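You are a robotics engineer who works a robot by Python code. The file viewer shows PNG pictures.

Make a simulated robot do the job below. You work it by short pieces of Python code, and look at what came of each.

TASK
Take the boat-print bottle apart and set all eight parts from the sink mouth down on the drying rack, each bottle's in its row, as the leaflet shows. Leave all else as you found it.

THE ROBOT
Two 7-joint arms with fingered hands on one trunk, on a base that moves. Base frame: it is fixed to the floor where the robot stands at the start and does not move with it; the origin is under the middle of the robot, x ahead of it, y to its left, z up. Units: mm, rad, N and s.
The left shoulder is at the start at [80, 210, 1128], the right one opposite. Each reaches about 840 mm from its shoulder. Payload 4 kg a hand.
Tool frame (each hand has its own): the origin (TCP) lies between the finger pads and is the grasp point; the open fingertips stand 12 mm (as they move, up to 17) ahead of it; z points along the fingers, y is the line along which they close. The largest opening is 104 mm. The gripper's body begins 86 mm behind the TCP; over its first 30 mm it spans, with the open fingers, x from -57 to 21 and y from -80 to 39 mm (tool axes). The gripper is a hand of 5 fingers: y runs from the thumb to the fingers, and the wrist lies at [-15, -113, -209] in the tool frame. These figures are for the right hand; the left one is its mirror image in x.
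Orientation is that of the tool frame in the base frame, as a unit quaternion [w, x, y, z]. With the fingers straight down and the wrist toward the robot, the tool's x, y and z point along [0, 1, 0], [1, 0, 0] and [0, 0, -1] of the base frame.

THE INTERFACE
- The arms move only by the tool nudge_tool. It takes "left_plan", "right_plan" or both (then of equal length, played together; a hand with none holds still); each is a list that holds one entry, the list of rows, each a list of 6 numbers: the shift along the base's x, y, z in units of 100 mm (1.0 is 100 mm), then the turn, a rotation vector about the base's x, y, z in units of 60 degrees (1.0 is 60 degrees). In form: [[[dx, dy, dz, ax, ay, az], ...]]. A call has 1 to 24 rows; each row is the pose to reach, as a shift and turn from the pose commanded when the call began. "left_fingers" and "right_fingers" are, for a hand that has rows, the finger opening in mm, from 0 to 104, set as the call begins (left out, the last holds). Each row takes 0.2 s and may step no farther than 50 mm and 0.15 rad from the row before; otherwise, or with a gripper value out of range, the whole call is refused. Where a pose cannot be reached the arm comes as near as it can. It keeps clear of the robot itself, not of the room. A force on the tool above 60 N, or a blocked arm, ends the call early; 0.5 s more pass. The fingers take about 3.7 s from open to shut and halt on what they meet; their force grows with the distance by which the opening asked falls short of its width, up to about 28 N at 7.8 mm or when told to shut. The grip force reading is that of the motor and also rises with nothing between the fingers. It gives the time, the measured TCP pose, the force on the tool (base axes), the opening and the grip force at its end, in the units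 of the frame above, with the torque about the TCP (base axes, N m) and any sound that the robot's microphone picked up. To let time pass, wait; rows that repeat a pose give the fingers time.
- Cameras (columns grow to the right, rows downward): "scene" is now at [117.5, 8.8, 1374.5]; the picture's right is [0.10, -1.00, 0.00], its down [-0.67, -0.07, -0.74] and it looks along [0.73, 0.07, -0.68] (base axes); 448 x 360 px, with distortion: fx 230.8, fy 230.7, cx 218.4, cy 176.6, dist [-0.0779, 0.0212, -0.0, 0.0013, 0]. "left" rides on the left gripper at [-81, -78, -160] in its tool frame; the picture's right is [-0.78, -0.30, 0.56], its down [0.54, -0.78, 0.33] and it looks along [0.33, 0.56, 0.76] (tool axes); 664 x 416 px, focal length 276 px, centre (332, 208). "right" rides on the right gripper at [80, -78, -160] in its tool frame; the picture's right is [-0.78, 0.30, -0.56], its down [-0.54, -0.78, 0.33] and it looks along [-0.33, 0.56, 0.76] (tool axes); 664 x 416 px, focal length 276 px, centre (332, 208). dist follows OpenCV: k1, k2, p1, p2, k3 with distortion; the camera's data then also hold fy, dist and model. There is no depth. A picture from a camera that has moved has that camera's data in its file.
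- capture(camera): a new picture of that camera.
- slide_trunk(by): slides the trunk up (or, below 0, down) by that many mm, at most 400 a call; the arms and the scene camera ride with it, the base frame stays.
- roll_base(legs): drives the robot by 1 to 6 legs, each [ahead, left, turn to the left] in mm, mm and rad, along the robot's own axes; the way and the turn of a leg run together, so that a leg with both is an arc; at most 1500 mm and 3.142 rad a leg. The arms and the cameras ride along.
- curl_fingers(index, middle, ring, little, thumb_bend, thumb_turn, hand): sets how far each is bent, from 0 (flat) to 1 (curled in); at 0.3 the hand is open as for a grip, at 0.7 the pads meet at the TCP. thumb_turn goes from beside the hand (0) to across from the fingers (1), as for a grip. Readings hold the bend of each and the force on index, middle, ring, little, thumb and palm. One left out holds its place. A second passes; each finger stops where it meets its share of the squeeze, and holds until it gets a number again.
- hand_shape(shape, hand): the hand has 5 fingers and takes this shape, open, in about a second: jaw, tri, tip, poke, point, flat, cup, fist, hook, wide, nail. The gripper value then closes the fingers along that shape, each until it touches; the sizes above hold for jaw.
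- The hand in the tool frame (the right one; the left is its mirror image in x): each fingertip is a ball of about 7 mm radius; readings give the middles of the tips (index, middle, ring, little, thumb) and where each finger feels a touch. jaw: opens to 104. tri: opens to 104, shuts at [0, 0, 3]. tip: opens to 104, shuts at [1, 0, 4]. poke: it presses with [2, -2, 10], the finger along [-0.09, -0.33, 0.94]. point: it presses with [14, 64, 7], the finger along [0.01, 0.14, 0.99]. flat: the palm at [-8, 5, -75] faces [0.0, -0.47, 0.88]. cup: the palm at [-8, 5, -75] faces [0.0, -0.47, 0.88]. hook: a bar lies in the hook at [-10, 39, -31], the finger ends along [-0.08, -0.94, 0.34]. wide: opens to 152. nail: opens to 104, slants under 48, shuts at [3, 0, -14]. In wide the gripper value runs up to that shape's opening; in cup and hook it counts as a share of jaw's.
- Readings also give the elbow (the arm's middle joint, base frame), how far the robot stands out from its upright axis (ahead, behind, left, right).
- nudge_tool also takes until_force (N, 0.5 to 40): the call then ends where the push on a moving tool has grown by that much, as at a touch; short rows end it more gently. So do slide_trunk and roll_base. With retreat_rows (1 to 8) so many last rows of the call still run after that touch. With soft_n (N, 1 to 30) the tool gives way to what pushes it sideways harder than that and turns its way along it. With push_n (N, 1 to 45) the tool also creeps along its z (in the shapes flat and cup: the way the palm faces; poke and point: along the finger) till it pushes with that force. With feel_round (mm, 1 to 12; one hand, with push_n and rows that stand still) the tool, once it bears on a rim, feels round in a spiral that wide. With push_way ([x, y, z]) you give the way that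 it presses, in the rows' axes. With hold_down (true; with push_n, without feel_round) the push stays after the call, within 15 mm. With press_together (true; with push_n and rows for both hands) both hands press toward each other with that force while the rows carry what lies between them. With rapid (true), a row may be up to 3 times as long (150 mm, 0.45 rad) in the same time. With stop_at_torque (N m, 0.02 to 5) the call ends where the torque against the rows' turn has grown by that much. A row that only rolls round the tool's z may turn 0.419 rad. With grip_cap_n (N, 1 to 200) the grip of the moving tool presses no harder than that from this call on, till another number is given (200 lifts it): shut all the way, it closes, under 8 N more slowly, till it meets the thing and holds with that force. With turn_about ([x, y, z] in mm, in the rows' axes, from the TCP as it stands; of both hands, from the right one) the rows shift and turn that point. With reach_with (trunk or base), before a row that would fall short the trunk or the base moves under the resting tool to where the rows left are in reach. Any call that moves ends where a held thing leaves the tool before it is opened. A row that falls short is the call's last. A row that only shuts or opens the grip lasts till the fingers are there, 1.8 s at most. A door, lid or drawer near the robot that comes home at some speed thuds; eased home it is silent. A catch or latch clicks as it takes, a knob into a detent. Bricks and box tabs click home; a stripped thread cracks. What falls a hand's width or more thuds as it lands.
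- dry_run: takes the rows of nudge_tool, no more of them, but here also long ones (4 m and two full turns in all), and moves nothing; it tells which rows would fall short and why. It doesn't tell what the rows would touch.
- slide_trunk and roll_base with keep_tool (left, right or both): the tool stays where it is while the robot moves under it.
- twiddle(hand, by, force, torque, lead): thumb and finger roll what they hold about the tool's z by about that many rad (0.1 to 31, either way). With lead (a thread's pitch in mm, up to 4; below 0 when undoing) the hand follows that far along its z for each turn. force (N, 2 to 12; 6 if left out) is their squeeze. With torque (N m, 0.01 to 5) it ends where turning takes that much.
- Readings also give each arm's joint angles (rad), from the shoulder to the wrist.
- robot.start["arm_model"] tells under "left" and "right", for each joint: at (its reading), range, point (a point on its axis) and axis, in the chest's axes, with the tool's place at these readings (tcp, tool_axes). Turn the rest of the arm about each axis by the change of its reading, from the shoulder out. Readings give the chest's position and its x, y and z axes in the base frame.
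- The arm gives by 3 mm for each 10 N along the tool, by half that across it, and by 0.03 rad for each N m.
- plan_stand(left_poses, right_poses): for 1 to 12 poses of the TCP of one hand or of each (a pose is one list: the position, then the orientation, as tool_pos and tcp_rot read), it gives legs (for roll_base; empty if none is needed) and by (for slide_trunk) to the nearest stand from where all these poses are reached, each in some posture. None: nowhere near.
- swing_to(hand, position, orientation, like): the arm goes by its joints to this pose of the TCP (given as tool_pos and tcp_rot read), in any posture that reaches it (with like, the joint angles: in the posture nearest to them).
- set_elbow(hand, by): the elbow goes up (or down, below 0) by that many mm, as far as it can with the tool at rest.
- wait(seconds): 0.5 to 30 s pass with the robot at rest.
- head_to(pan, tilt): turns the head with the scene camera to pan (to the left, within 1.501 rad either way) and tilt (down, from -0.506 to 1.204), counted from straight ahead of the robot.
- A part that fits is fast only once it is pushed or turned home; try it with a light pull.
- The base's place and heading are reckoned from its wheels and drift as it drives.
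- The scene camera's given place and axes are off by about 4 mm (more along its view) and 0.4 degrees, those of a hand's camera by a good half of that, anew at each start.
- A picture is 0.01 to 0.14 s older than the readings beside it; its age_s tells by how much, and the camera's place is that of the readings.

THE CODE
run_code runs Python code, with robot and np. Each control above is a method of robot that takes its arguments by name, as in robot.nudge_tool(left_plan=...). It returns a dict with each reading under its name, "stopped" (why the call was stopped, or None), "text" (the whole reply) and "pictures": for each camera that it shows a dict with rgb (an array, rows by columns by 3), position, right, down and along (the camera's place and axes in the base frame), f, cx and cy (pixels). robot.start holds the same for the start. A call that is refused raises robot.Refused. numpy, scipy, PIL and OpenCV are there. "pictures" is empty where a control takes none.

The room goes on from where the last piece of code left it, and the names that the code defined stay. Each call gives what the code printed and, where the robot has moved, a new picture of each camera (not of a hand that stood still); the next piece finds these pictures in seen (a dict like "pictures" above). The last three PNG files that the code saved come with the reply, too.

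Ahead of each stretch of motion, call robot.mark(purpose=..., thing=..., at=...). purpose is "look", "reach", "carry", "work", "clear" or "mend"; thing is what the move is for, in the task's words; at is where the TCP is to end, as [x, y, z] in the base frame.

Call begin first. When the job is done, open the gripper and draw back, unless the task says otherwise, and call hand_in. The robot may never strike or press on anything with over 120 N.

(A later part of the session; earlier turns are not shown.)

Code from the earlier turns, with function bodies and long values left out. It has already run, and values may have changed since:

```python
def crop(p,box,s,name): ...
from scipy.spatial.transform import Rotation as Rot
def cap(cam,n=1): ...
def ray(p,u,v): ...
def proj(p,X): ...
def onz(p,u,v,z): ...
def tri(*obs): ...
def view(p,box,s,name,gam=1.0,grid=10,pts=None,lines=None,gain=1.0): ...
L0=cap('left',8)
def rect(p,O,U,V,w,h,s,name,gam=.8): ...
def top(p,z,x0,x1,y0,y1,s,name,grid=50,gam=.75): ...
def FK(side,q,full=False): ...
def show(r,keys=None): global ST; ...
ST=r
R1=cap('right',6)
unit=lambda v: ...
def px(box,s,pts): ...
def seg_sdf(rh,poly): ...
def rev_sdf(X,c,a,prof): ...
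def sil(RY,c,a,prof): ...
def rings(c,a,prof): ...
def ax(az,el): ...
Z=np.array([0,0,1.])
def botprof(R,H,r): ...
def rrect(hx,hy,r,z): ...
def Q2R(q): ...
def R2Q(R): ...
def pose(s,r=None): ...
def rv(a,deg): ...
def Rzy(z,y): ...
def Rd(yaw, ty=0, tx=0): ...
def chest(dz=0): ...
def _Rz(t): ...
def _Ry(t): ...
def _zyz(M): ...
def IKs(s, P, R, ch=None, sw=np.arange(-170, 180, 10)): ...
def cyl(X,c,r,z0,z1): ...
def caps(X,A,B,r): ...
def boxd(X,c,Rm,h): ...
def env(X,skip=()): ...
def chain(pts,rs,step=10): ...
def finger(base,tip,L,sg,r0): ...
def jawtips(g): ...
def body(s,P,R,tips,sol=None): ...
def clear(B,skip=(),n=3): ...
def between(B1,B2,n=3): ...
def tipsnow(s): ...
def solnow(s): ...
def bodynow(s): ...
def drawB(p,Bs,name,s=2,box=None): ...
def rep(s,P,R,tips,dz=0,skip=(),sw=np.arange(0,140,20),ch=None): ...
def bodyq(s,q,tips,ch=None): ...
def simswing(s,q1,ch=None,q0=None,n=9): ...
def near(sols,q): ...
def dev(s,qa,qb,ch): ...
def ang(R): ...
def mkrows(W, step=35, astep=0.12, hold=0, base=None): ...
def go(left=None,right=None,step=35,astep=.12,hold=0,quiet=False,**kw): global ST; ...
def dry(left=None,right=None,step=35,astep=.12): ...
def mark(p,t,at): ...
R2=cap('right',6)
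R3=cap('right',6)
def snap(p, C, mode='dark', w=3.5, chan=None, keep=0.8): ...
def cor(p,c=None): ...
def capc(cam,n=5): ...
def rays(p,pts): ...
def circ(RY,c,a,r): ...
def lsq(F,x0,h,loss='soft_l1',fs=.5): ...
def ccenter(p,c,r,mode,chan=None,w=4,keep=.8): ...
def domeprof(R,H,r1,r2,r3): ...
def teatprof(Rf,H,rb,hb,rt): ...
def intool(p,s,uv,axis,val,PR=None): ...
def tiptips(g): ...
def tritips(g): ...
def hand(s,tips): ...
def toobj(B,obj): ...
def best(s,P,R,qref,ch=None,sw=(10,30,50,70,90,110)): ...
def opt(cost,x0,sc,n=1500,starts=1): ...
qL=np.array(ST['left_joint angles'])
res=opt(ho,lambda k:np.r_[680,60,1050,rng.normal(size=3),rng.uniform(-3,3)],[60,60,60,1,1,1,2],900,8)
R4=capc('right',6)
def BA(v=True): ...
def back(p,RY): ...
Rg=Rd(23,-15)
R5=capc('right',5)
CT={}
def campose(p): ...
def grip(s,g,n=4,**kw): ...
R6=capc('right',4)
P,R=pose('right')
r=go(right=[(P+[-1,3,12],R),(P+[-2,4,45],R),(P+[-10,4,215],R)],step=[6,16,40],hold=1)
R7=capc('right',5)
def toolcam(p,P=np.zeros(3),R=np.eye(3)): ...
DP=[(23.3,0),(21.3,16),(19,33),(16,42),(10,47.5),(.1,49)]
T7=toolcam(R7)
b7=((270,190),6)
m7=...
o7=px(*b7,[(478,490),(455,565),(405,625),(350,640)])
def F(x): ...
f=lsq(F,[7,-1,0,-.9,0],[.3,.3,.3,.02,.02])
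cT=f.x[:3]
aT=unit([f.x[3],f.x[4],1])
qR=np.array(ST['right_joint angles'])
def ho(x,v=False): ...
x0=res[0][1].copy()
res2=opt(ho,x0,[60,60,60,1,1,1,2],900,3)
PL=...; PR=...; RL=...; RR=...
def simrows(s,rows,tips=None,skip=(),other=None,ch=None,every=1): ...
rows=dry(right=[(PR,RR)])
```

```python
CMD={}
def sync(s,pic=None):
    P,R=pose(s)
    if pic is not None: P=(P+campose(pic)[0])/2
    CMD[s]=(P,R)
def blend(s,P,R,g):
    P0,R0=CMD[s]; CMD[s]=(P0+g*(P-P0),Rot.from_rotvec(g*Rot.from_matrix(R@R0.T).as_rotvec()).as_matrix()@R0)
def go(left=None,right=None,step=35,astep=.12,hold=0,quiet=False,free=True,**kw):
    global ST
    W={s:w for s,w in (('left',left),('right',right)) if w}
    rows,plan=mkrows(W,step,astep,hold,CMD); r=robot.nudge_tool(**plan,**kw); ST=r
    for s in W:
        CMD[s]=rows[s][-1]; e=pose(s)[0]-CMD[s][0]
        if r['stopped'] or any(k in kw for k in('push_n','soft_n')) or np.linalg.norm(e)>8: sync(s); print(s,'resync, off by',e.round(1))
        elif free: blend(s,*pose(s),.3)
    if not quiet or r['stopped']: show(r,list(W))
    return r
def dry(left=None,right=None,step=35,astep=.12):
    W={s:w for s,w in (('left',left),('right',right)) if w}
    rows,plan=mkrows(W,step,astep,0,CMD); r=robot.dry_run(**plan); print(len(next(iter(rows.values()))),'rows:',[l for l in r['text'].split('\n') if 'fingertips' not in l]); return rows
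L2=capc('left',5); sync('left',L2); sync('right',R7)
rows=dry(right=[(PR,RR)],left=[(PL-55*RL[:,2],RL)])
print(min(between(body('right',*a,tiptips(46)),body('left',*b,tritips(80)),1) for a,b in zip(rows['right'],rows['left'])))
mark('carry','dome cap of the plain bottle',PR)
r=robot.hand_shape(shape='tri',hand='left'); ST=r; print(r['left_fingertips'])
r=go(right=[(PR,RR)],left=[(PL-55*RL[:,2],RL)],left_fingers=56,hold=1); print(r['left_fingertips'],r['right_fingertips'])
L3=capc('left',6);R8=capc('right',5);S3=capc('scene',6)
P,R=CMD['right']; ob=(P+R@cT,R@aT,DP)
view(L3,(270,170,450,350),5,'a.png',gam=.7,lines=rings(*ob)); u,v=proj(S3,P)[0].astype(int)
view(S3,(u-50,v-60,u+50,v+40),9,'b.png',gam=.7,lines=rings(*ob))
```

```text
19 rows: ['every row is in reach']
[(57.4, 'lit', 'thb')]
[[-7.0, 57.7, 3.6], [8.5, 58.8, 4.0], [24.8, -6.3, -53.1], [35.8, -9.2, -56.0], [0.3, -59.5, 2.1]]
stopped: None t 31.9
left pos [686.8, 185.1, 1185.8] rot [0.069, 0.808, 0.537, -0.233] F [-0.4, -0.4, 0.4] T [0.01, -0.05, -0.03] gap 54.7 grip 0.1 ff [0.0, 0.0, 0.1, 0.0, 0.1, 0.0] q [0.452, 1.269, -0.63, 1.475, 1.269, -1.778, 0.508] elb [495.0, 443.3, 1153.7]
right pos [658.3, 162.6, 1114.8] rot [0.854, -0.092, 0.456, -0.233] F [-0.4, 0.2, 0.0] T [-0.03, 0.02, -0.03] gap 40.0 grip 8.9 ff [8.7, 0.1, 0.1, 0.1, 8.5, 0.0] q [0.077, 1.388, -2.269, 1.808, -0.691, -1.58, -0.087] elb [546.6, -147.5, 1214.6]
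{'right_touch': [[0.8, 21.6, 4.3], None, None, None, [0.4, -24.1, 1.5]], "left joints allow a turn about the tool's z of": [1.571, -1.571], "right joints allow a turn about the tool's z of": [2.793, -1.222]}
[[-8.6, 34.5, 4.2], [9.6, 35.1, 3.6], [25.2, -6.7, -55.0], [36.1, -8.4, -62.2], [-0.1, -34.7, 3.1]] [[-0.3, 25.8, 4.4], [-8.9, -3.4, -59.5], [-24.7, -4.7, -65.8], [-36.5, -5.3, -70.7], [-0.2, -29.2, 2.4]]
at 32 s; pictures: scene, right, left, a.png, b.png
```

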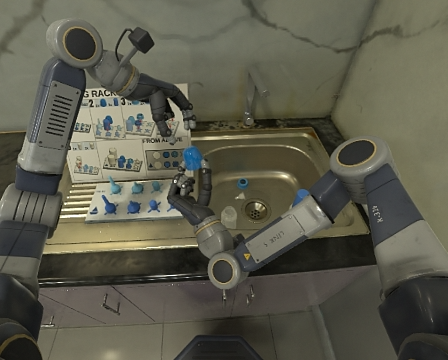

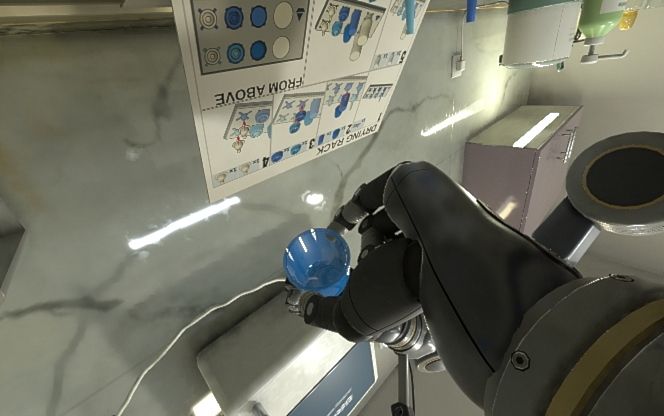

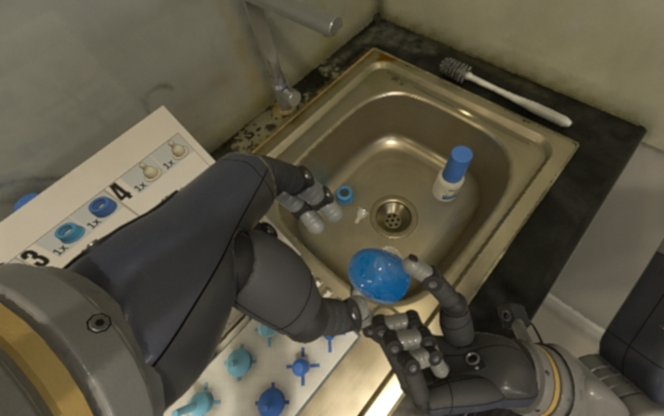

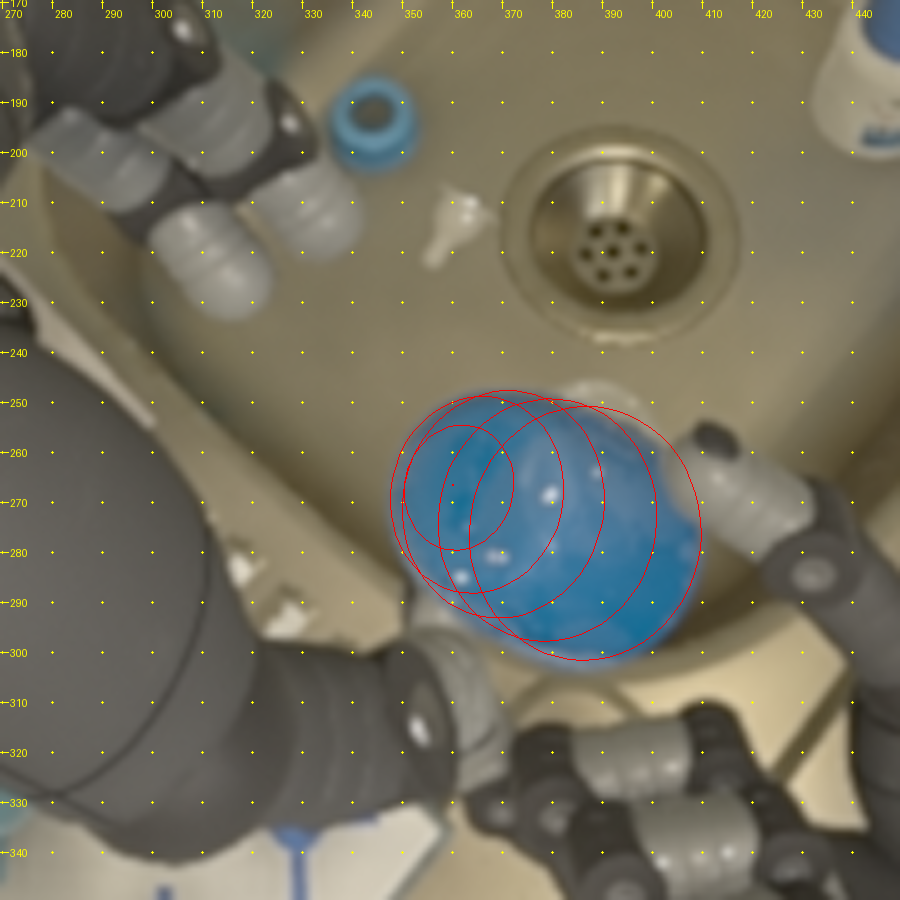

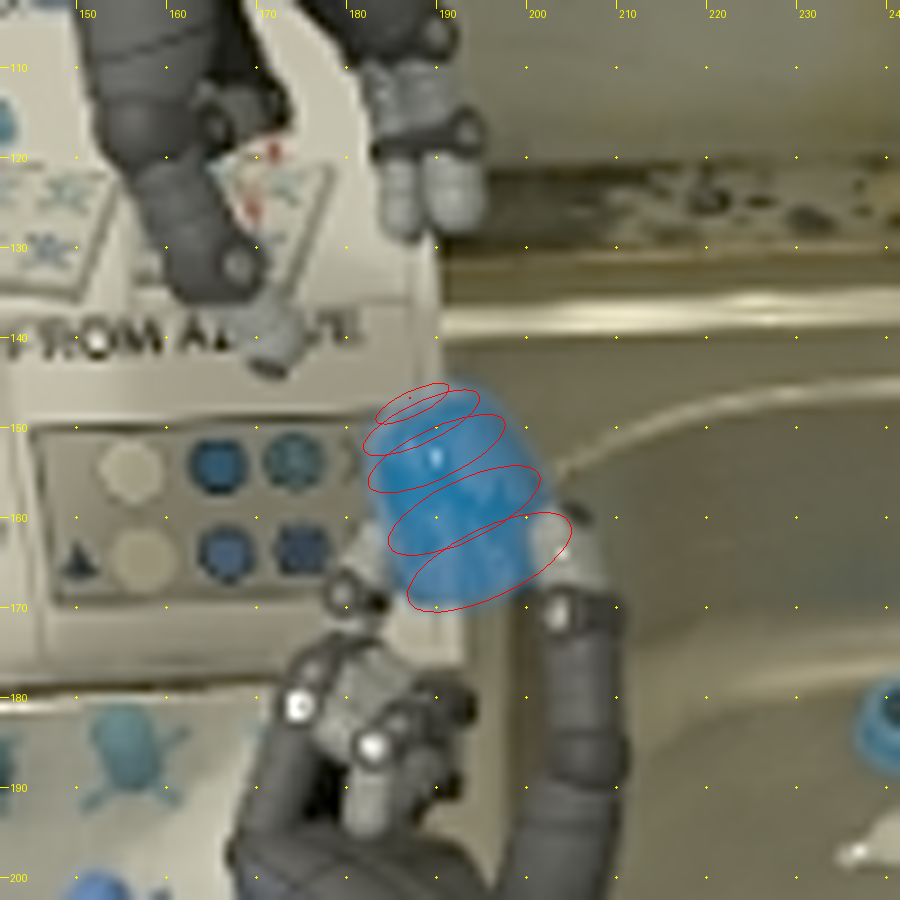

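```python
PL=ob[0]+ob[1]*31
print(between(bodynow('right'),body('left',PL,RL,tipsnow('left'))),toobj(body('left',PL,RL,tipsnow('left')),ob))
mark('reach','dome cap of the plain bottle',PL)
r=go(left=[(PL,RL)],step=14,hold=1)
r=grip('left',0,n=1,grip_cap_n=8); show(r,['right'])
L4=capc('left',5);S4=capc('scene',5)
view(L4,(270,170,450,350),5,'a.png',gam=.7,lines=rings(*ob))
view(S4,(u-50,v-60,u+50,v+40),9,'b.png',gam=.7)
```

```text
[(27.9, 'rng', 'thb'), (28.4, 'thb', 'thb'), (29.0, 'idx', 'thb')] {'idx': 8.3, 'mid': 9.2, 'rng': 17.7, 'lit': 31.3, 'thb': 6.4, 'palm': 52.4}
stopped: None t 33.3
left pos [668.6, 165.6, 1136.0] rot [0.069, 0.808, 0.537, -0.233] F [0.0, 0.0, -0.3] T [0.05, -0.03, -0.01] gap 54.7 grip 0.0 ff [0.1, 0.0, 0.1, 0.1, 0.1, 0.0] q [0.475, 1.121, -0.712, 1.606, 1.201, -1.707, 0.538] elb [478.4, 443.6, 1112.9]
{'right_touch': [[0.5, 20.9, 3.9], None, None, None, [-0.5, -23.4, 2.0]], "left joints allow a turn about the tool's z of": [1.745, -2.094]}
stopped: None t 34.8
left pos [669.5, 165.4, 1136.4] rot [0.069, 0.808, 0.537, -0.233] F [1.1, -0.3, 0.6] T [0.0, 0.0, 0.02] gap 35.5 grip 6.3 ff [1.5, 2.2, 0.0, 0.0, 3.0, 0.1] q [0.473, 1.122, -0.712, 1.606, 1.203, -1.707, 0.536] elb [477.3, 441.7, 1113.8]
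{'left_mean force': [0.52, -0.2, 0.4], 'left_touch': [[-6.4, 20.5, 6.5], [7.6, 21.4, 5.6], None, None, [-0.1, -19.7, 5.3]], 'right_mean force': [-0.48, 0.02, -0.2], 'right_touch': [[1.4, 21.4, 4.2], None, None, None, [0.5, -23.2, 1.6]], "left joints allow a turn about the tool's z of": [1.745, -2.094]}
[[-9.0, 24.5, 4.2], [9.6, 26.0, 4.1], [25.4, -7.8, -58.7], [36.5, -7.5, -64.8], [-0.1, -26.3, 3.0]]
stopped: None t 34.8
right pos [658.7, 160.6, 1115.0] rot [0.854, -0.092, 0.456, -0.233] F [-1.7, -0.2, -1.3] T [0.01, 0.0, -0.02] gap 40.1 grip 9.0 ff [8.8, 0.0, 0.1, 0.1, 8.5, 0.1] q [0.077, 1.386, -2.271, 1.806, -0.693, -1.58, -0.086] elb [546.6, -147.5, 1214.6]
{'left_mean force': [0.52, -0.2, 0.4], 'left_touch': [[-6.4, 20.5, 6.5], [7.6, 21.4, 5.6], None, None, [-0.1, -19.7, 5.3]], 'right_mean force': [-0.48, 0.02, -0.2], 'right_touch': [[1.4, 21.4, 4.2], None, None, None, [0.5, -23.2, 1.6]], "left joints allow a turn about the tool's z of": [1.745, -2.094]}
at 35 s; pictures: scene, left, a.png, b.png
```

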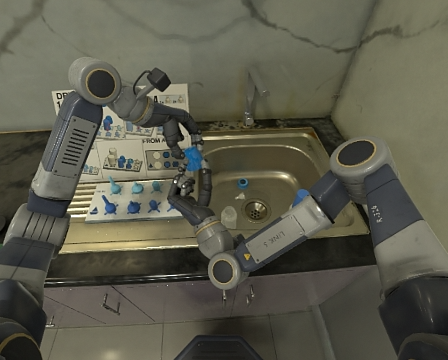

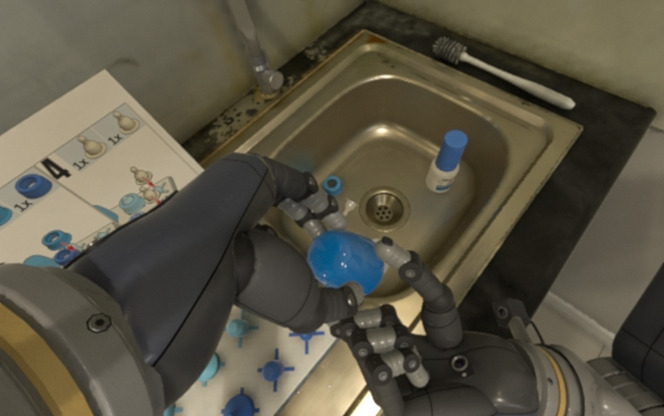

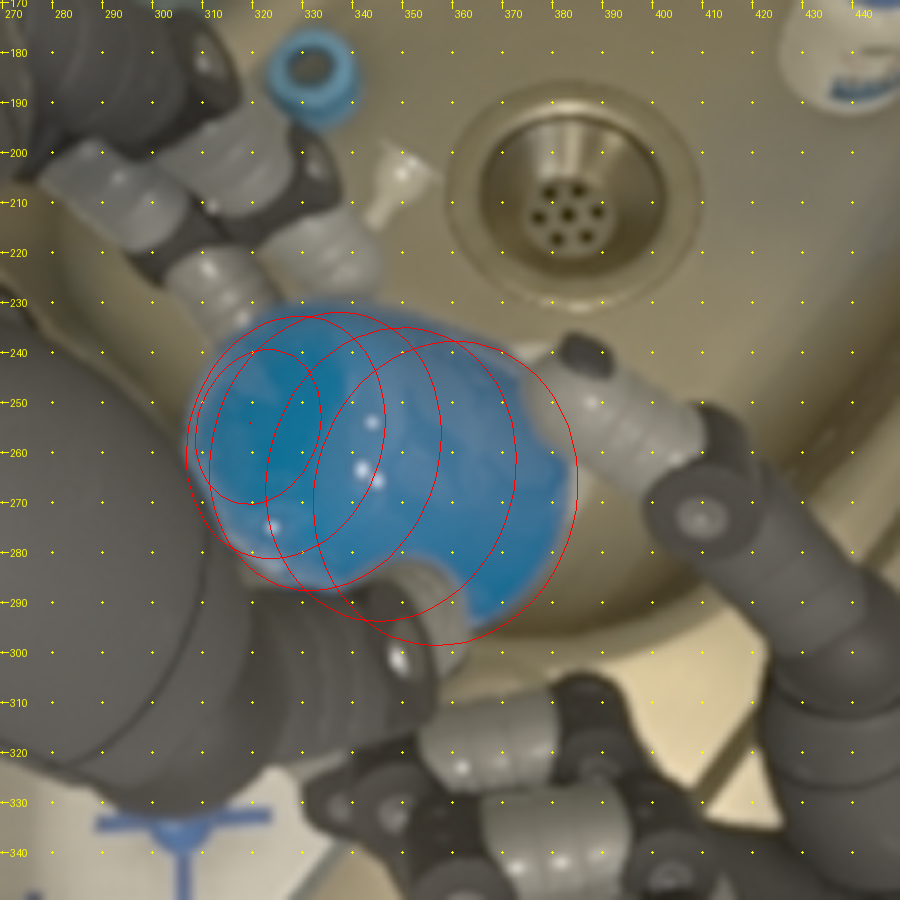

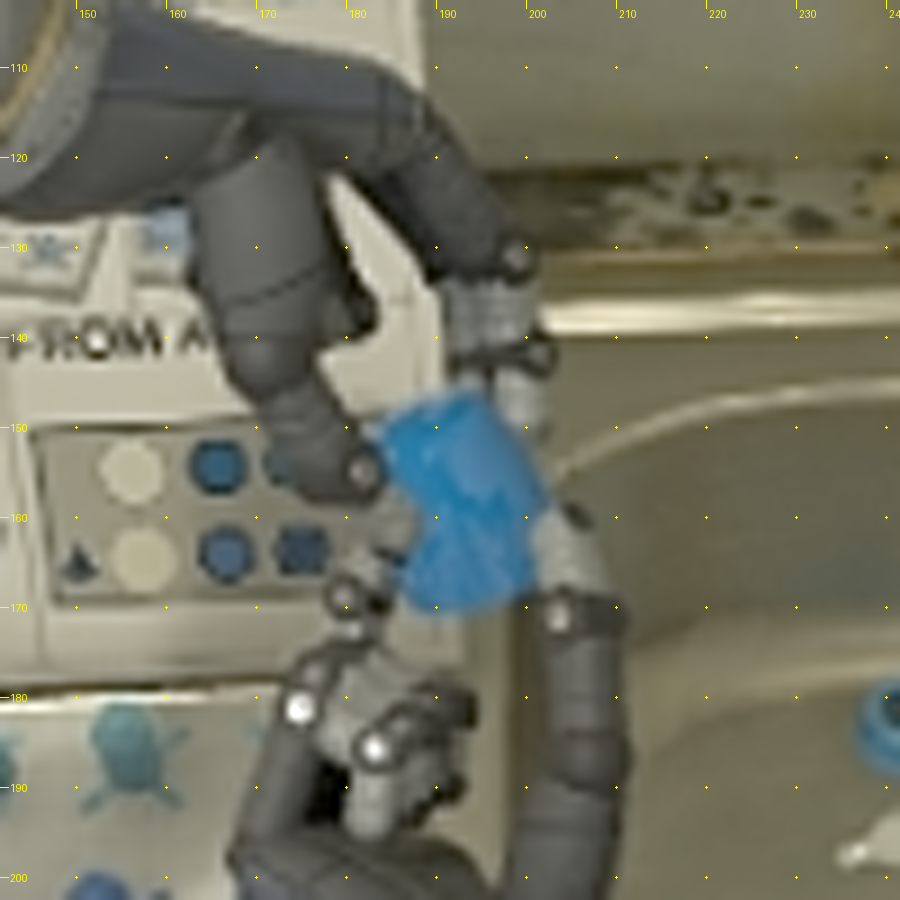

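```python
mark('clear','dome cap of the plain bottle',PR)
r=grip('right',62,n=1); show(r,['left'])
L5=capc('left',5);S5=capc('scene',5);R9=capc('right',4)
view(L5,(290,210,400,320),8,'a.png',gam=.7)
view(S5,(u-30,v-40,u+30,v+20),14,'b.png',gam=.7); print(u,v)
view(R9,(270,190,390,340),6,'c.png',gam=.7)
```

```text
stopped: None t 36.3
right pos [659.1, 160.5, 1115.3] rot [0.854, -0.092, 0.456, -0.233] F [0.8, -0.1, -0.7] T [0.02, 0.0, 0.0] gap 61.1 grip 0.0 ff [0.0, 0.0, 0.0, 0.0, 0.0, 0.0] q [0.077, 1.386, -2.271, 1.806, -0.693, -1.578, -0.086] elb [546.6, -147.5, 1214.6]
{'left_mean force': [0.33, 0.07, 0.41], 'left_touch': [[-5.2, 19.0, 5.5], [8.3, 20.0, 6.2], None, None, [0.6, -20.3, 5.0]], 'right_mean force': [-0.44, 0.18, -0.32], "right joints allow a turn about the tool's z of": [2.793, -1.222]}
[[-0.4, 38.0, 3.6], [-9.1, -4.3, -47.5], [-25.1, -6.9, -59.1], [-36.3, -8.1, -61.5], [0.1, -40.1, 3.7]]
stopped: None t 36.3
left pos [669.2, 165.4, 1136.0] rot [0.069, 0.808, 0.537, -0.233] F [-0.7, -1.0, -0.8] T [-0.01, -0.02, -0.03] gap 34.9 grip 5.8 ff [2.1, 3.1, 0.0, 0.0, 5.1, 0.0] q [0.475, 1.122, -0.712, 1.606, 1.203, -1.709, 0.538] elb [479.6, 443.4, 1113.0]
{'left_mean force': [0.33, 0.07, 0.41], 'left_touch': [[-5.2, 19.0, 5.5], [8.3, 20.0, 6.2], None, None, [0.6, -20.3, 5.0]], 'right_mean force': [-0.44, 0.18, -0.32], "right joints allow a turn about the tool's z of": [2.793, -1.222]}
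192 163
at 36 s; pictures: scene, right, a.png, b.png, c.png
```

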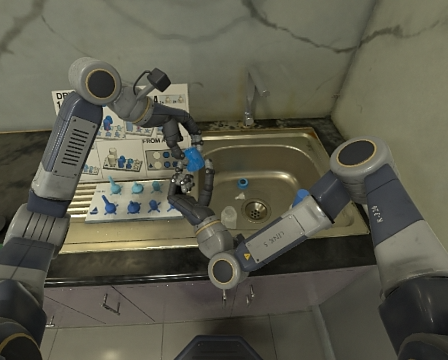

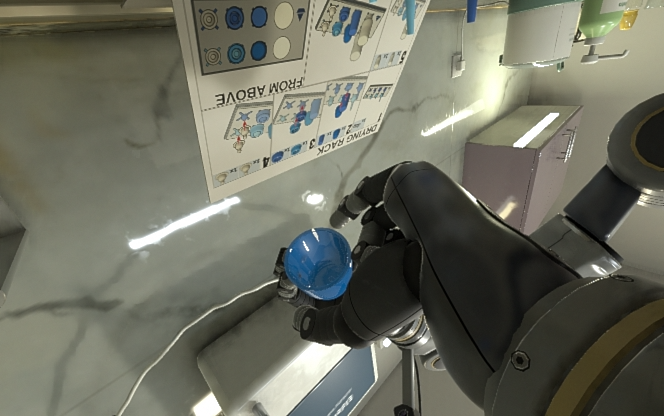

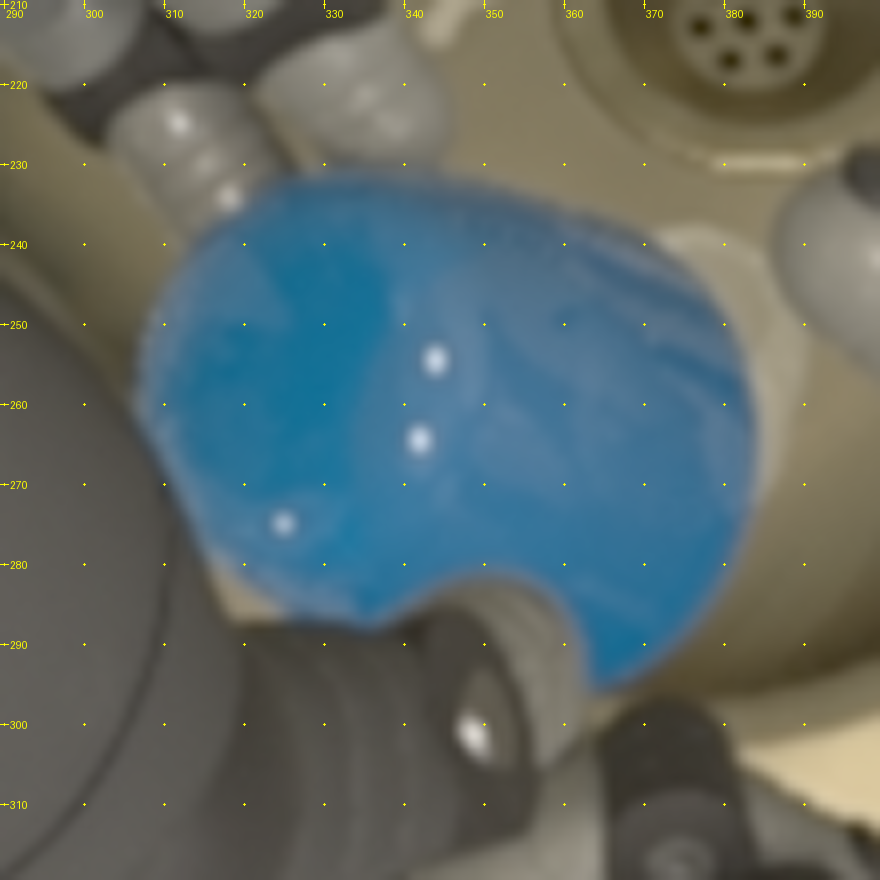

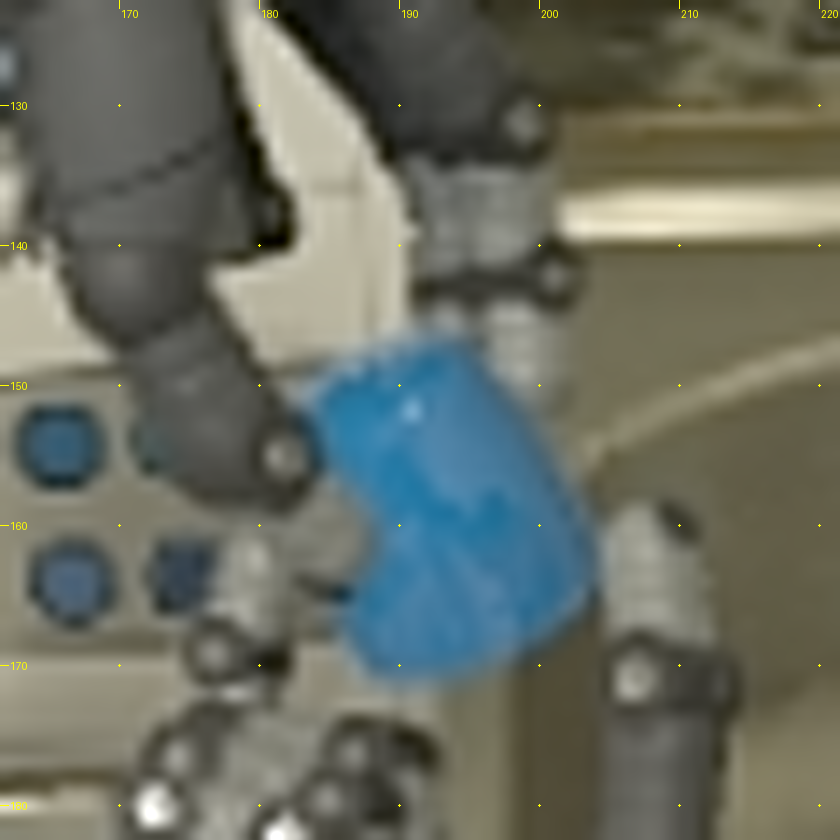

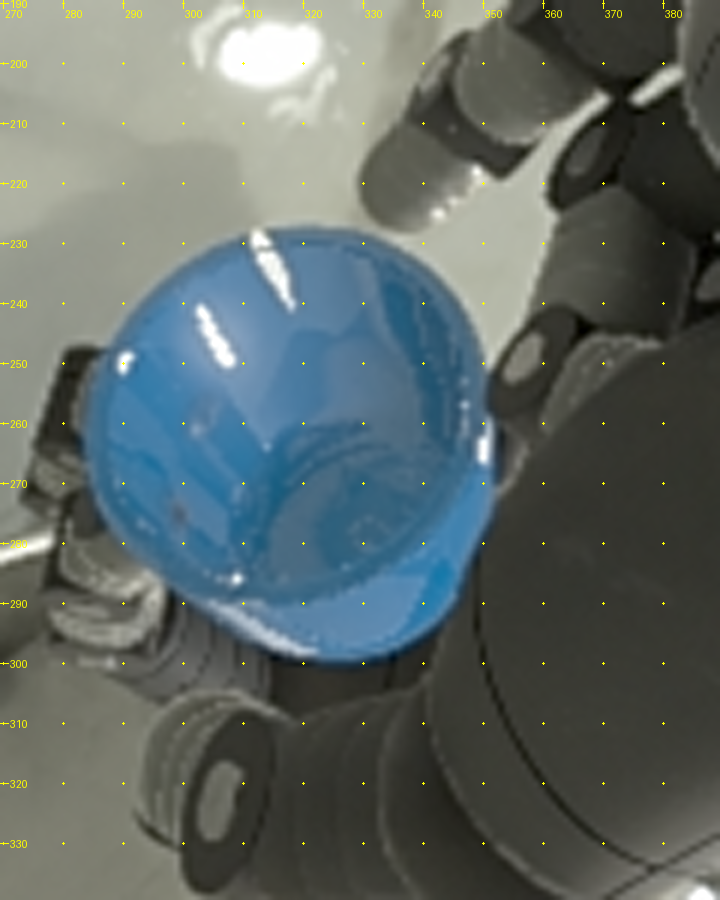

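```python
PLc,RLc=CMD['left']
TL=toolcam(L5,PLc,RLc); TR=toolcam(R9,*CMD['right'])
oL_=px((290,210),8,[(133,385),(160,290),(230,210),(340,170),(480,180),(600,217),(690,262),(745,350),(760,450),(735,560),(680,645),(610,695),(215,560),(280,608)])
oS_=px((162,123),14,[(455,340),(505,390),(560,475),(598,550),(585,595),(520,650),(420,686),(365,672),(345,630),(310,400),(380,360)])
mR_=px(*b7,[(84,430),(110,345),(190,265),(320,226),(420,255),(478,330),(490,400),(115,520),(190,592),(270,603),(380,560),(460,485)]); oR_=px(*b7,[(265,642),(340,664),(420,640),(475,570),(497,490)])
def F(x):
    c=PLc+RLc@x[:3]; a=RLc@unit([x[3],x[4],-1]); pr=domeprof(*x[5:10]); cs=c+x[10:13]; cr=c+x[13:16]
    return np.r_[sil(rays(TL,oL_),c,a,pr),sil(rays(S5,oS_),cs,a,pr)*.5,circ(rays(TR,mR_),cr,a,x[5]),sil(rays(TR,oR_),cr,a,pr),x[10:]*.25]
f=lsq(F,[0,0,31,0,0,23.3,48,21.3,19,16]+[0]*6,[.3,.3,.3,.02,.02]+[.3]*11); print(f.x,np.abs(f.fun).max())
cH=f.x[:3]; aH=unit([f.x[3],f.x[4],-1]); DP=domeprof(*f.x[5:10])
view(R7,(205,345,365,416),8,'a.png',gam=.7)
view(L4,(410,115,485,205),10,'b.png',gam=.7)
view(S5,(275,180,325,235),16,'c.png',gam=.7)
```

```text
[ 0.455 -0.002 29.304 -0.048 -0.047 23.63  45.089 22.72  19.314 17.518 -0.477 -0.302 -2.865  0.03   0.081 -0.554] 0.8734699673673829
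at 36 s; pictures: a.png, b.png, c.png
```

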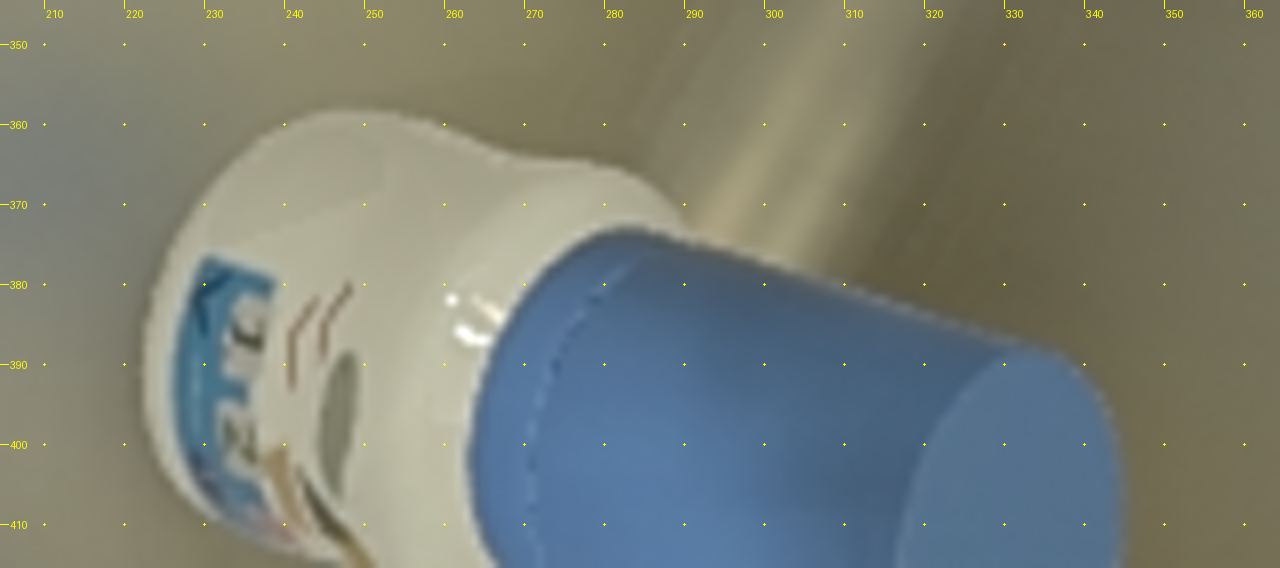

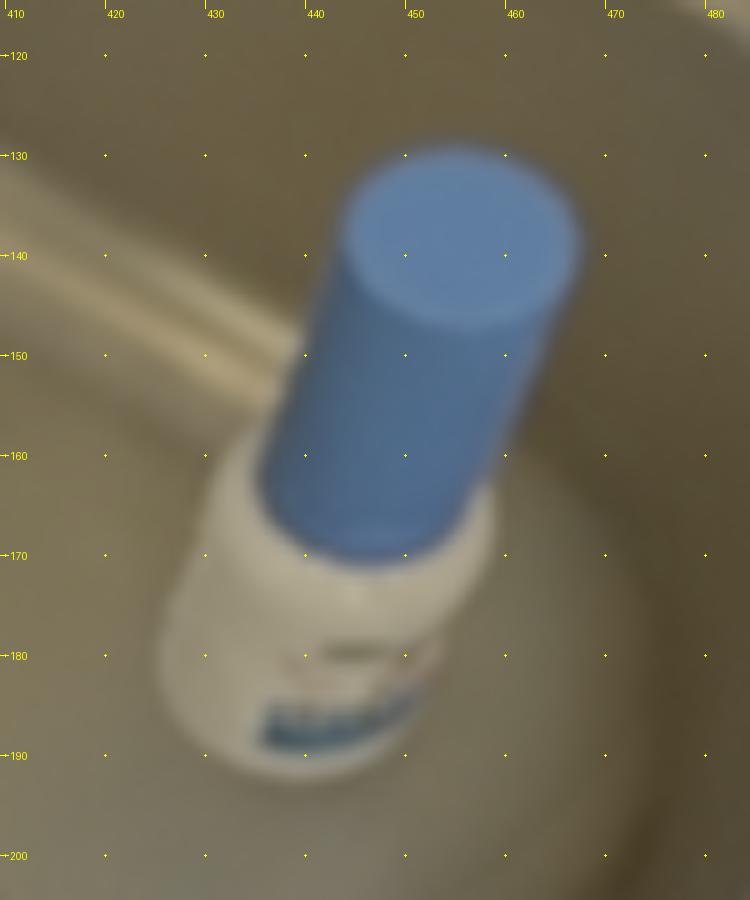

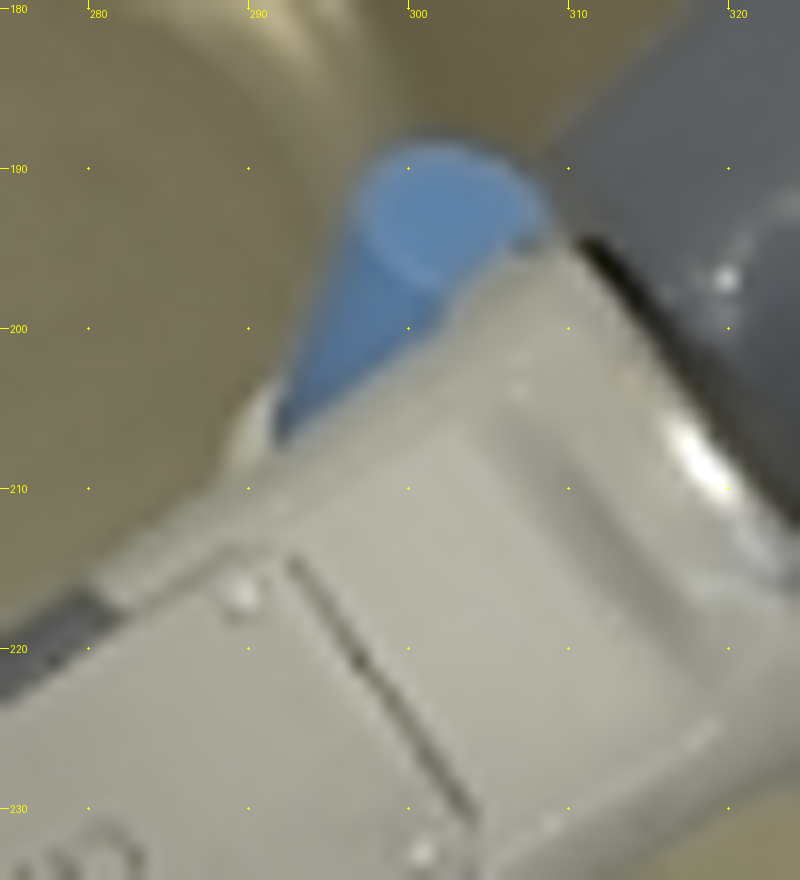

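```python
L0['cam']='left'
dat=[(R7,px((205,345),8,[(142,370),(165,260),(240,150),(350,108),(450,130),(520,155),(600,163),(660,192),(750,250),(900,300),(1050,350),(1105,405),(1126,490),(165,470),(230,535),(330,562)]),px((205,345),8,[(468,460),(490,350),(550,260),(630,227),(500,555)]),px((205,345),8,[(530,480),(545,380),(600,295)]),px((205,345),8,[(896,540),(925,430),(990,360),(1105,405),(1126,490)])),
(L4,px((410,115),10,[(450,143),(540,170),(584,243),(555,320),(500,450),(497,520),(475,590),(440,665),(390,750),(300,783),(200,750),(157,665),(178,590),(200,530),(220,462),(290,350),(345,215),(385,163)]),px((410,115),10,[(253,480),(290,545),(370,571),(445,545)]),[],px((410,115),10,[(450,143),(540,170),(584,243),(540,312),(470,329),(380,295),(343,230)])),
(cor(R2),px((260,315),8,[(110,330),(135,230),(200,150),(135,420),(220,492),(310,500),(430,530),(650,503),(810,516),(890,460),(928,350)]),px((260,315),8,[(355,320),(372,240),(385,425),(450,477)]),[],px((260,315),8,[(679,330),(700,440),(810,516),(890,460),(928,350),(905,245)]))]
def bprof(x): return [(x[0]-4,0),(x[0],6),(x[1],20),(x[2],35),(x[3],48),(x[4],62),(x[4]-2,x[5]-7),(x[7],x[5]-1),(x[7],x[5]),(x[8],x[6])]
def F(x):
    o=[]
    for i,(p,a,b,s_,t_) in enumerate(dat):
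        c=np.r_[x[:2],739]+x[12+3*i:15+3*i]; y=x[2:11]
        o+=[sil(rays(p,a),c,Z,bprof(y)),circ(rays(p,b),c+Z*y[5],Z,y[7]),circ(rays(p,t_),c+Z*y[6],Z,y[8])]
        if len(s_): o.append(circ(rays(p,s_),c+Z*x[11],Z,y[7]))
    return np.r_[np.concatenate(o),x[12:]*.3,(x[2:7]-[27,27,25,24,27])*.1]
f=lsq(F,[737,-177,27,27,25,24,27,78,157,21,20,88]+[0]*9,.3); print(f.x.round(1),np.abs(f.fun).max()); BB=np.r_[f.x[:2],739]; BP=bprof(f.x[2:11])
view(R7,(205,345,365,416),7,'a.png',gam=.7,lines=rings(BB+f.x[12:15],Z,BP))
def Rside(az,tilt,s='right'):
    z=ax(np.radians(az),-np.radians(tilt)); y=np.cross(z,Z)*(1 if s=='right' else -1); return Rzy(z,y)
def yawrange(s,P,ch,tx=0):
    o=[]
    for yw in range(-180,120,15):
        sl=[k for k in IKs(s,np.array(P,float),Rd(yw,0,tx),ch,np.arange(20,130,10)) if k['q'][5]<0 and k['mg']>.12]
        o.append('%d:%d-%d'%(yw,min(k['sw'] for k in sl),max(k['sw'] for k in sl)) if sl else '')
    return ' '.join(k for k in o if k)
for spot in ([528,40,897],[532,-30,897],[640,30,930]):
    print(spot,yawrange('left',np.array(spot)+[0,0,95],None))
    for az in (60,80,100,120):
        Pq=np.array(spot)+[0,0,50.];Rq=Rside(az,15)
        for o in IKs('right',Pq,Rq,None,[10,30,50,70]):
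            if o['mg']>.2: print('   ',az,o['sw'],o['q'].round(2),o['E'].round(),clear(body('right',Pq,Rq,jawtips(50),o),n=2))
```

```text
0.04 -0.53  0.15  1.96  1.49 -0.83 -0.16] [  82. -115. 1008.] [(1.0, 'lit', 'counter'), (132.6, 'rng', 'pbottle')]
    80 30 [-0.56 -0.61  0.4   1.96  1.7  -0.54 -0.17] [  88. -204. 1022.] [(1.0, 'lit', 'counter'), (132.6, 'rng', 'pbottle')]
    80 50 [-0.98 -0.74  0.53  1.96  2.13 -0.26 -0.42] [ 122. -284. 1048.] [(1.0, 'lit', 'counter'), (132.6, 'rng', 'pbottle')]
    80 50 [-0.98 -0.74  0.53  1.96 -1.01  0.26  2.72] [ 122. -284. 1048.] [(1.0, 'lit', 'counter'), (132.6, 'rng', 'pbottle')]
    80 70 [-1.32 -0.9   0.57  1.96 -2.59 -0.18 -1.81] [ 179. -344. 1083.] [(1.0, 'lit', 'counter'), (74.3, 'fore', 'wall')]
    80 70 [-1.32 -0.9   0.57  1.96  0.55  0.18  1.33] [ 179. -344. 1083.] [(1.0, 'lit', 'counter'), (74.3, 'fore', 'wall')]
    100 10 [-0.22 -0.25  0.44  1.79  1.47 -1.3  -0.12] [ 158. -123.  971.] [(1.0, 'lit', 'counter'), (120.4, 'rng', 'pbottle')]
    100 30 [-0.88 -0.43  0.85  1.79  1.69 -1.02 -0.12] [ 152. -206.  989.] [(1.0, 'lit', 'counter'), (120.4, 'rng', 'pbottle')]
    100 50 [-1.22 -0.64  0.92  1.79  1.97 -0.76 -0.21] [ 171. -282. 1024.] [(1.0, 'lit', 'counter'), (120.4, 'rng', 'pbottle')]
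    100 70 [-1.47 -0.86  0.89  1.79  2.39 -0.54 -0.46] [ 211. -342. 1070.] [(1.0, 'lit', 'counter'), (73.9, 'fore', 'wall')]
    100 70 [-1.47 -0.86  0.89  1.79 -0.75  0.54  2.68] [ 211. -342. 1070.] [(1.0, 'lit', 'counter'), (73.9, 'fore', 'wall')]
    120 10 [ 1.41  0.14 -1.24  1.55  1.49 -1.61 -0.14] [ 237. -147.  959.] [(1.0, 'lit', 'counter'), (101.5, 'lit', 'pbottle')]
    120 30 [-1.6  -0.38  1.52  1.55  1.74 -1.36 -0.15] [ 233. -223.  979.] [(1.0, 'lit', 'counter'), (101.5, 'lit', 'pbottle')]
    120 30 [ 1.54  0.38 -1.62  1.55  1.74 -1.36 -0.15] [ 233. -223.  979.] [(1.0, 'lit', 'counter'), (101.5, 'lit', 'pbottle')]
    120 50 [ 1.47  0.62 -1.81  1.55  2.02 -1.13 -0.23] [ 249. -290. 1016.] [(1.0, 'lit', 'counter'), (101.5, 'lit', 'pbottle')]
    120 70 [ 1.36  0.85 -1.97  1.55  2.35 -0.93 -0.4 ] [ 281. -340. 1065.] [(1.0, 'lit', 'counter'), (70.5, 'fore', 'wall')]
    120 70 [ 1.36  0.85 -1.97  1.55 -0.79  0.93  2.75] [ 281. -340. 1065.] [(1.0, 'lit', 'counter'), (70.5, 'fore', 'wall')]
[532, -30, 897] -180:70-120 -165:50-120 -150:40-120 -135:30-120 -120:20-120 -105:20-120 -90:20-120 -75:20-120 -60:20-120 -45:20-120 -30:20-120 -15:20-120 0:70-120 15:90-120 30:100-120 45:110-120 60:110-120 75:120-120
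    60 10 [ 0.24 -0.69  0.09  2.02  1.6  -0.69 -0.29] [  49.  -60. 1039.] [(1.0, 'lit', 'counter'), (163.0, 'lit', 'floor')]
    60 30 [-0.2  -0.74  0.24  2.02  1.86 -0.4  -0.38] [  37. -150. 1049.] [(1.0, 'lit', 'counter'), (163.0, 'lit', 'floor')]
    60 30 [-0.2  -0.74  0.24  2.02 -1.28  0.4   2.76] [  37. -150. 1049.] [(1.0, 'lit', 'counter'), (163.0, 'lit', 'floor')]
    60 50 [-0.61 -0.83  0.34  2.02 -0.39  0.16  2.04] [  55. -238. 1068.] [(1.0, 'lit', 'counter'), (163.0, 'lit', 'floor')]
    60 70 [-0.97 -0.93  0.38  2.02 -2.05 -0.29 -2.42] [ 101. -314. 1094.] [(1.0, 'lit', 'counter'), (111.4, 'fore', 'wall')]
    60 70 [-0.97 -0.93  0.38  2.02  1.09  0.29  0.72] [ 101. -314. 1094.] [(1.0, 'lit', 'counter'), (111.4, 'fore', 'wall')]
    80 10 [ 0.29 -0.4   0.24  1.89  1.47 -1.24 -0.17] [121. -68. 989.] [(1.0, 'lit', 'counter'), (156.5, 'lit', 'tall')]
    80 30 [-0.31 -0.52  0.57  1.89  1.68 -0.96 -0.17] [  91. -150. 1005.] [(1.0, 'lit', 'counter'), (156.5, 'lit', 'tall')]
    80 50 [-0.71 -0.69  0.7   1.89  1.95 -0.68 -0.26] [  88. -233. 1035.] [(1.0, 'lit', 'counter'), (156.5, 'lit', 'tall')]
    80 70 [-1.02 -0.87  0.71  1.89  2.41 -0.45 -0.56] [ 113. -307. 1076.] [(1.0, 'lit', 'counter'), (116.6, 'fore', 'wall')]
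    80 70 [-1.02 -0.87  0.71  1.89 -0.73  0.45  2.58] [ 113. -307. 1076.] [(1.0, 'lit', 'counter'), (116.6, 'fore', 'wall')]
    100 10 [-0.36 -0.16  0.84  1.69  1.48 -1.56 -0.15] [ 188. -118.  963.] [(1.0, 'lit', 'counter'), (144.8, 'palm', 'tall')]
    100 30 [-0.9  -0.39  1.13  1.69  1.72 -1.3  -0.15] [ 161. -194.  982.] [(1.0, 'lit', 'counter'), (144.8, 'palm', 'tall')]
    100 50 [-1.13 -0.62  1.11  1.69  1.98 -1.05 -0.23] [ 157. -268. 1018.] [(1.0, 'lit', 'counter'), (144.8, 'palm', 'tall')]
    100 70 [-1.32 -0.85  1.02  1.69  2.32 -0.83 -0.41] [ 177. -331. 1067.] [(1.0, 'lit', 'counter'), (87.3, 'fore', 'wall')]
    100 70 [-1.32 -0.85  1.02  1.69 -0.82  0.83  2.74] [ 177. -331. 1067.] [(1.0, 'lit', 'counter'), (87.3, 'fore', 'wall')]
    120 30 [-1.64 -0.4   1.77  1.45  1.76 -1.58 -0.2 ] [ 239. -226.  980.] [(1.0, 'lit', 'counter'), (127.1, 'palm', 'tall')]
    120 30 [ 1.5   0.4  -1.38  1.45  1.76 -1.58 -0.2 ] [ 239. -226.  980.] [(1.0, 'lit', 'counter'), (127.1, 'palm', 'tall')]
    120 50 [-1.61 -0.63  1.48  1.45  2.03 -1.37 -0.28] [ 239. -290. 1016.] [(1.0, 'lit', 'counter'), (123.7, 'fore', 'wall')]
    120 50 [ 1.53  0.63 -1.66  1.45  2.03 -1.37 -0.28] [ 239. -290. 1016.] [(1.0, 'lit', 'counter'), (123.7, 'fore', 'wall')]
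    120 70 [ 1.46  0.86 -1.87  1.45  2.33 -1.18 -0.41] [ 257. -342. 1066.] [(1.0, 'lit', 'counter'), (70.1, 'fore', 'wall')]
    120 70 [ 1.46  0.86 -1.87  1.45 -0.81  1.18  2.73] [ 257. -342. 1066.] [(1.0, 'lit', 'counter'), (70.1, 'fore', 'wall')]
[640, 30, 930] -165:90-120 -150:60-120 -135:40-120 -120:30-120 -105:20-120 -90:20-120 -75:20-120 -60:20-120 -45:20-120 -30:20-120 -15:20-120 0:20-120 15:70-120 30:90-120 45:100-120 60:110-120 75:120-120
    60 10 [-0.56 -0.33  0.35  1.95  0.58 -0.31  0.92] [ 150. -166.  979.] [(42.3, 'lit', 'counter'), (101.2, 'lit', 'pbottle')]
    60 10 [-0.56 -0.33  0.35  1.95 -2.56  0.31 -2.22] [ 150. -166.  979.] [(42.3, 'lit', 'counter'), (101.2, 'lit', 'pbottle')]
    60 30 [-1.2  -0.48  0.74  1.95 -0.24 -0.26  1.99] [ 182. -247.  998.] [(42.3, 'lit', 'counter'), (101.2, 'lit', 'pbottle')]
    60 50 [-1.56 -0.69  0.85  1.95 -0.79 -0.41  2.77] [ 234. -312. 1034.] [(42.3, 'lit', 'counter'), (101.2, 'lit', 'pbottle')]
    60 50 [-1.56 -0.69  0.85  1.95  2.35  0.41 -0.37] [ 234. -312. 1034.] [(42.3, 'lit', 'counter'), (101.2, 'lit', 'pbottle')]
    60 50 [ 1.58  0.69 -2.29  1.95 -0.79 -0.41  2.77] [ 234. -312. 1034.] [(42.3, 'lit', 'counter'), (101.2, 'lit', 'pbottle')]
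    60 50 [ 1.58  0.69 -2.29  1.95  2.35  0.41 -0.37] [ 234. -312. 1034.] [(42.3, 'lit', 'counter'), (101.2, 'lit', 'pbottle')]
    60 70 [ 1.31  0.91 -2.3   1.95  2.21  0.63  0.01] [ 300. -351. 1083.] [(42.3, 'lit', 'counter'), (58.5, 'fore', 'wall')]
    80 10 [-0.82 -0.16  0.88  1.8   1.3  -0.84  0.21] [ 197. -145.  963.] [(50.0, 'palm', 'counter'), (94.5, 'lit', 'pbottle')]
    80 30 [-1.34 -0.4   1.16  1.8   1.45 -0.57  0.29] [ 203. -228.  984.] [(50.0, 'palm', 'counter'), (94.5, 'lit', 'pbottle')]
    80 50 [-1.56 -0.65  1.14  1.8   1.66 -0.3   0.3 ] [ 230. -299. 1024.] [(50.0, 'palm', 'counter'), (94.5, 'lit', 'pbottle')]
    80 50 [ 1.59  0.65 -2.    1.8   1.66 -0.3   0.3 ] [ 230. -299. 1024.] [(50.0, 'palm', 'counter'), (94.5, 'lit', 'pbottle')]
    80 70 [ 1.41  0.9  -2.09  1.8  -0.21  0.06  2.38] [ 273. -351. 1078.] [(50.0, 'palm', 'counter'), (60.6, 'fore', 'wall')]
    100 10 [ 0.87  0.21 -0.73  1.55  1.45 -1.26  0.05] [ 271. -156.  960.] [(46.4, 'fore', 'counter'), (88.6, 'lit', 'pbottle')]
    100 30 [ 1.26  0.43 -1.35  1.55  1.7  -1.02  0.05] [ 268. -231.  982.] [(54.0, 'fore', 'counter'), (88.6, 'lit', 'pbottle')]
    100 50 [ 1.3   0.67 -1.64  1.55  2.01 -0.78 -0.04] [ 282. -296. 1022.] [(57.4, 'palm', 'counter'), (88.6, 'lit', 'pbottle')]
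    100 70 [ 1.24  0.91 -1.85  1.55  2.44 -0.59 -0.27] [ 310. -343. 1077.] [(57.4, 'palm', 'counter'), (64.7, 'fore', 'wall')]
    120 10 [ 0.47  0.45 -0.35  1.22  1.51 -1.59 -0.09] [ 349. -168.  979.] [(38.4, 'fore', 'counter'), (84.4, 'lit', 'pbottle')]
    120 30 [ 0.79  0.57 -0.92  1.22  1.8  -1.39 -0.11] [ 346. -230.  998.] [(50.3, 'fore', 'counter'), (84.4, 'lit', 'pbottle')]
    120 50 [ 0.93  0.75 -1.32  1.22  2.11 -1.2  -0.19] [ 355. -283. 1034.] [(61.6, 'wrist', 'counter'), (84.4, 'lit', 'pbottle')]
    120 70 [ 0.96  0.95 -1.63  1.22  2.46 -1.05 -0.33] [ 375. -322. 1083.] [(61.6, 'wrist', 'counter'), (81.3, 'fore', 'wall')]
at 36 s; pictures: a.png
```

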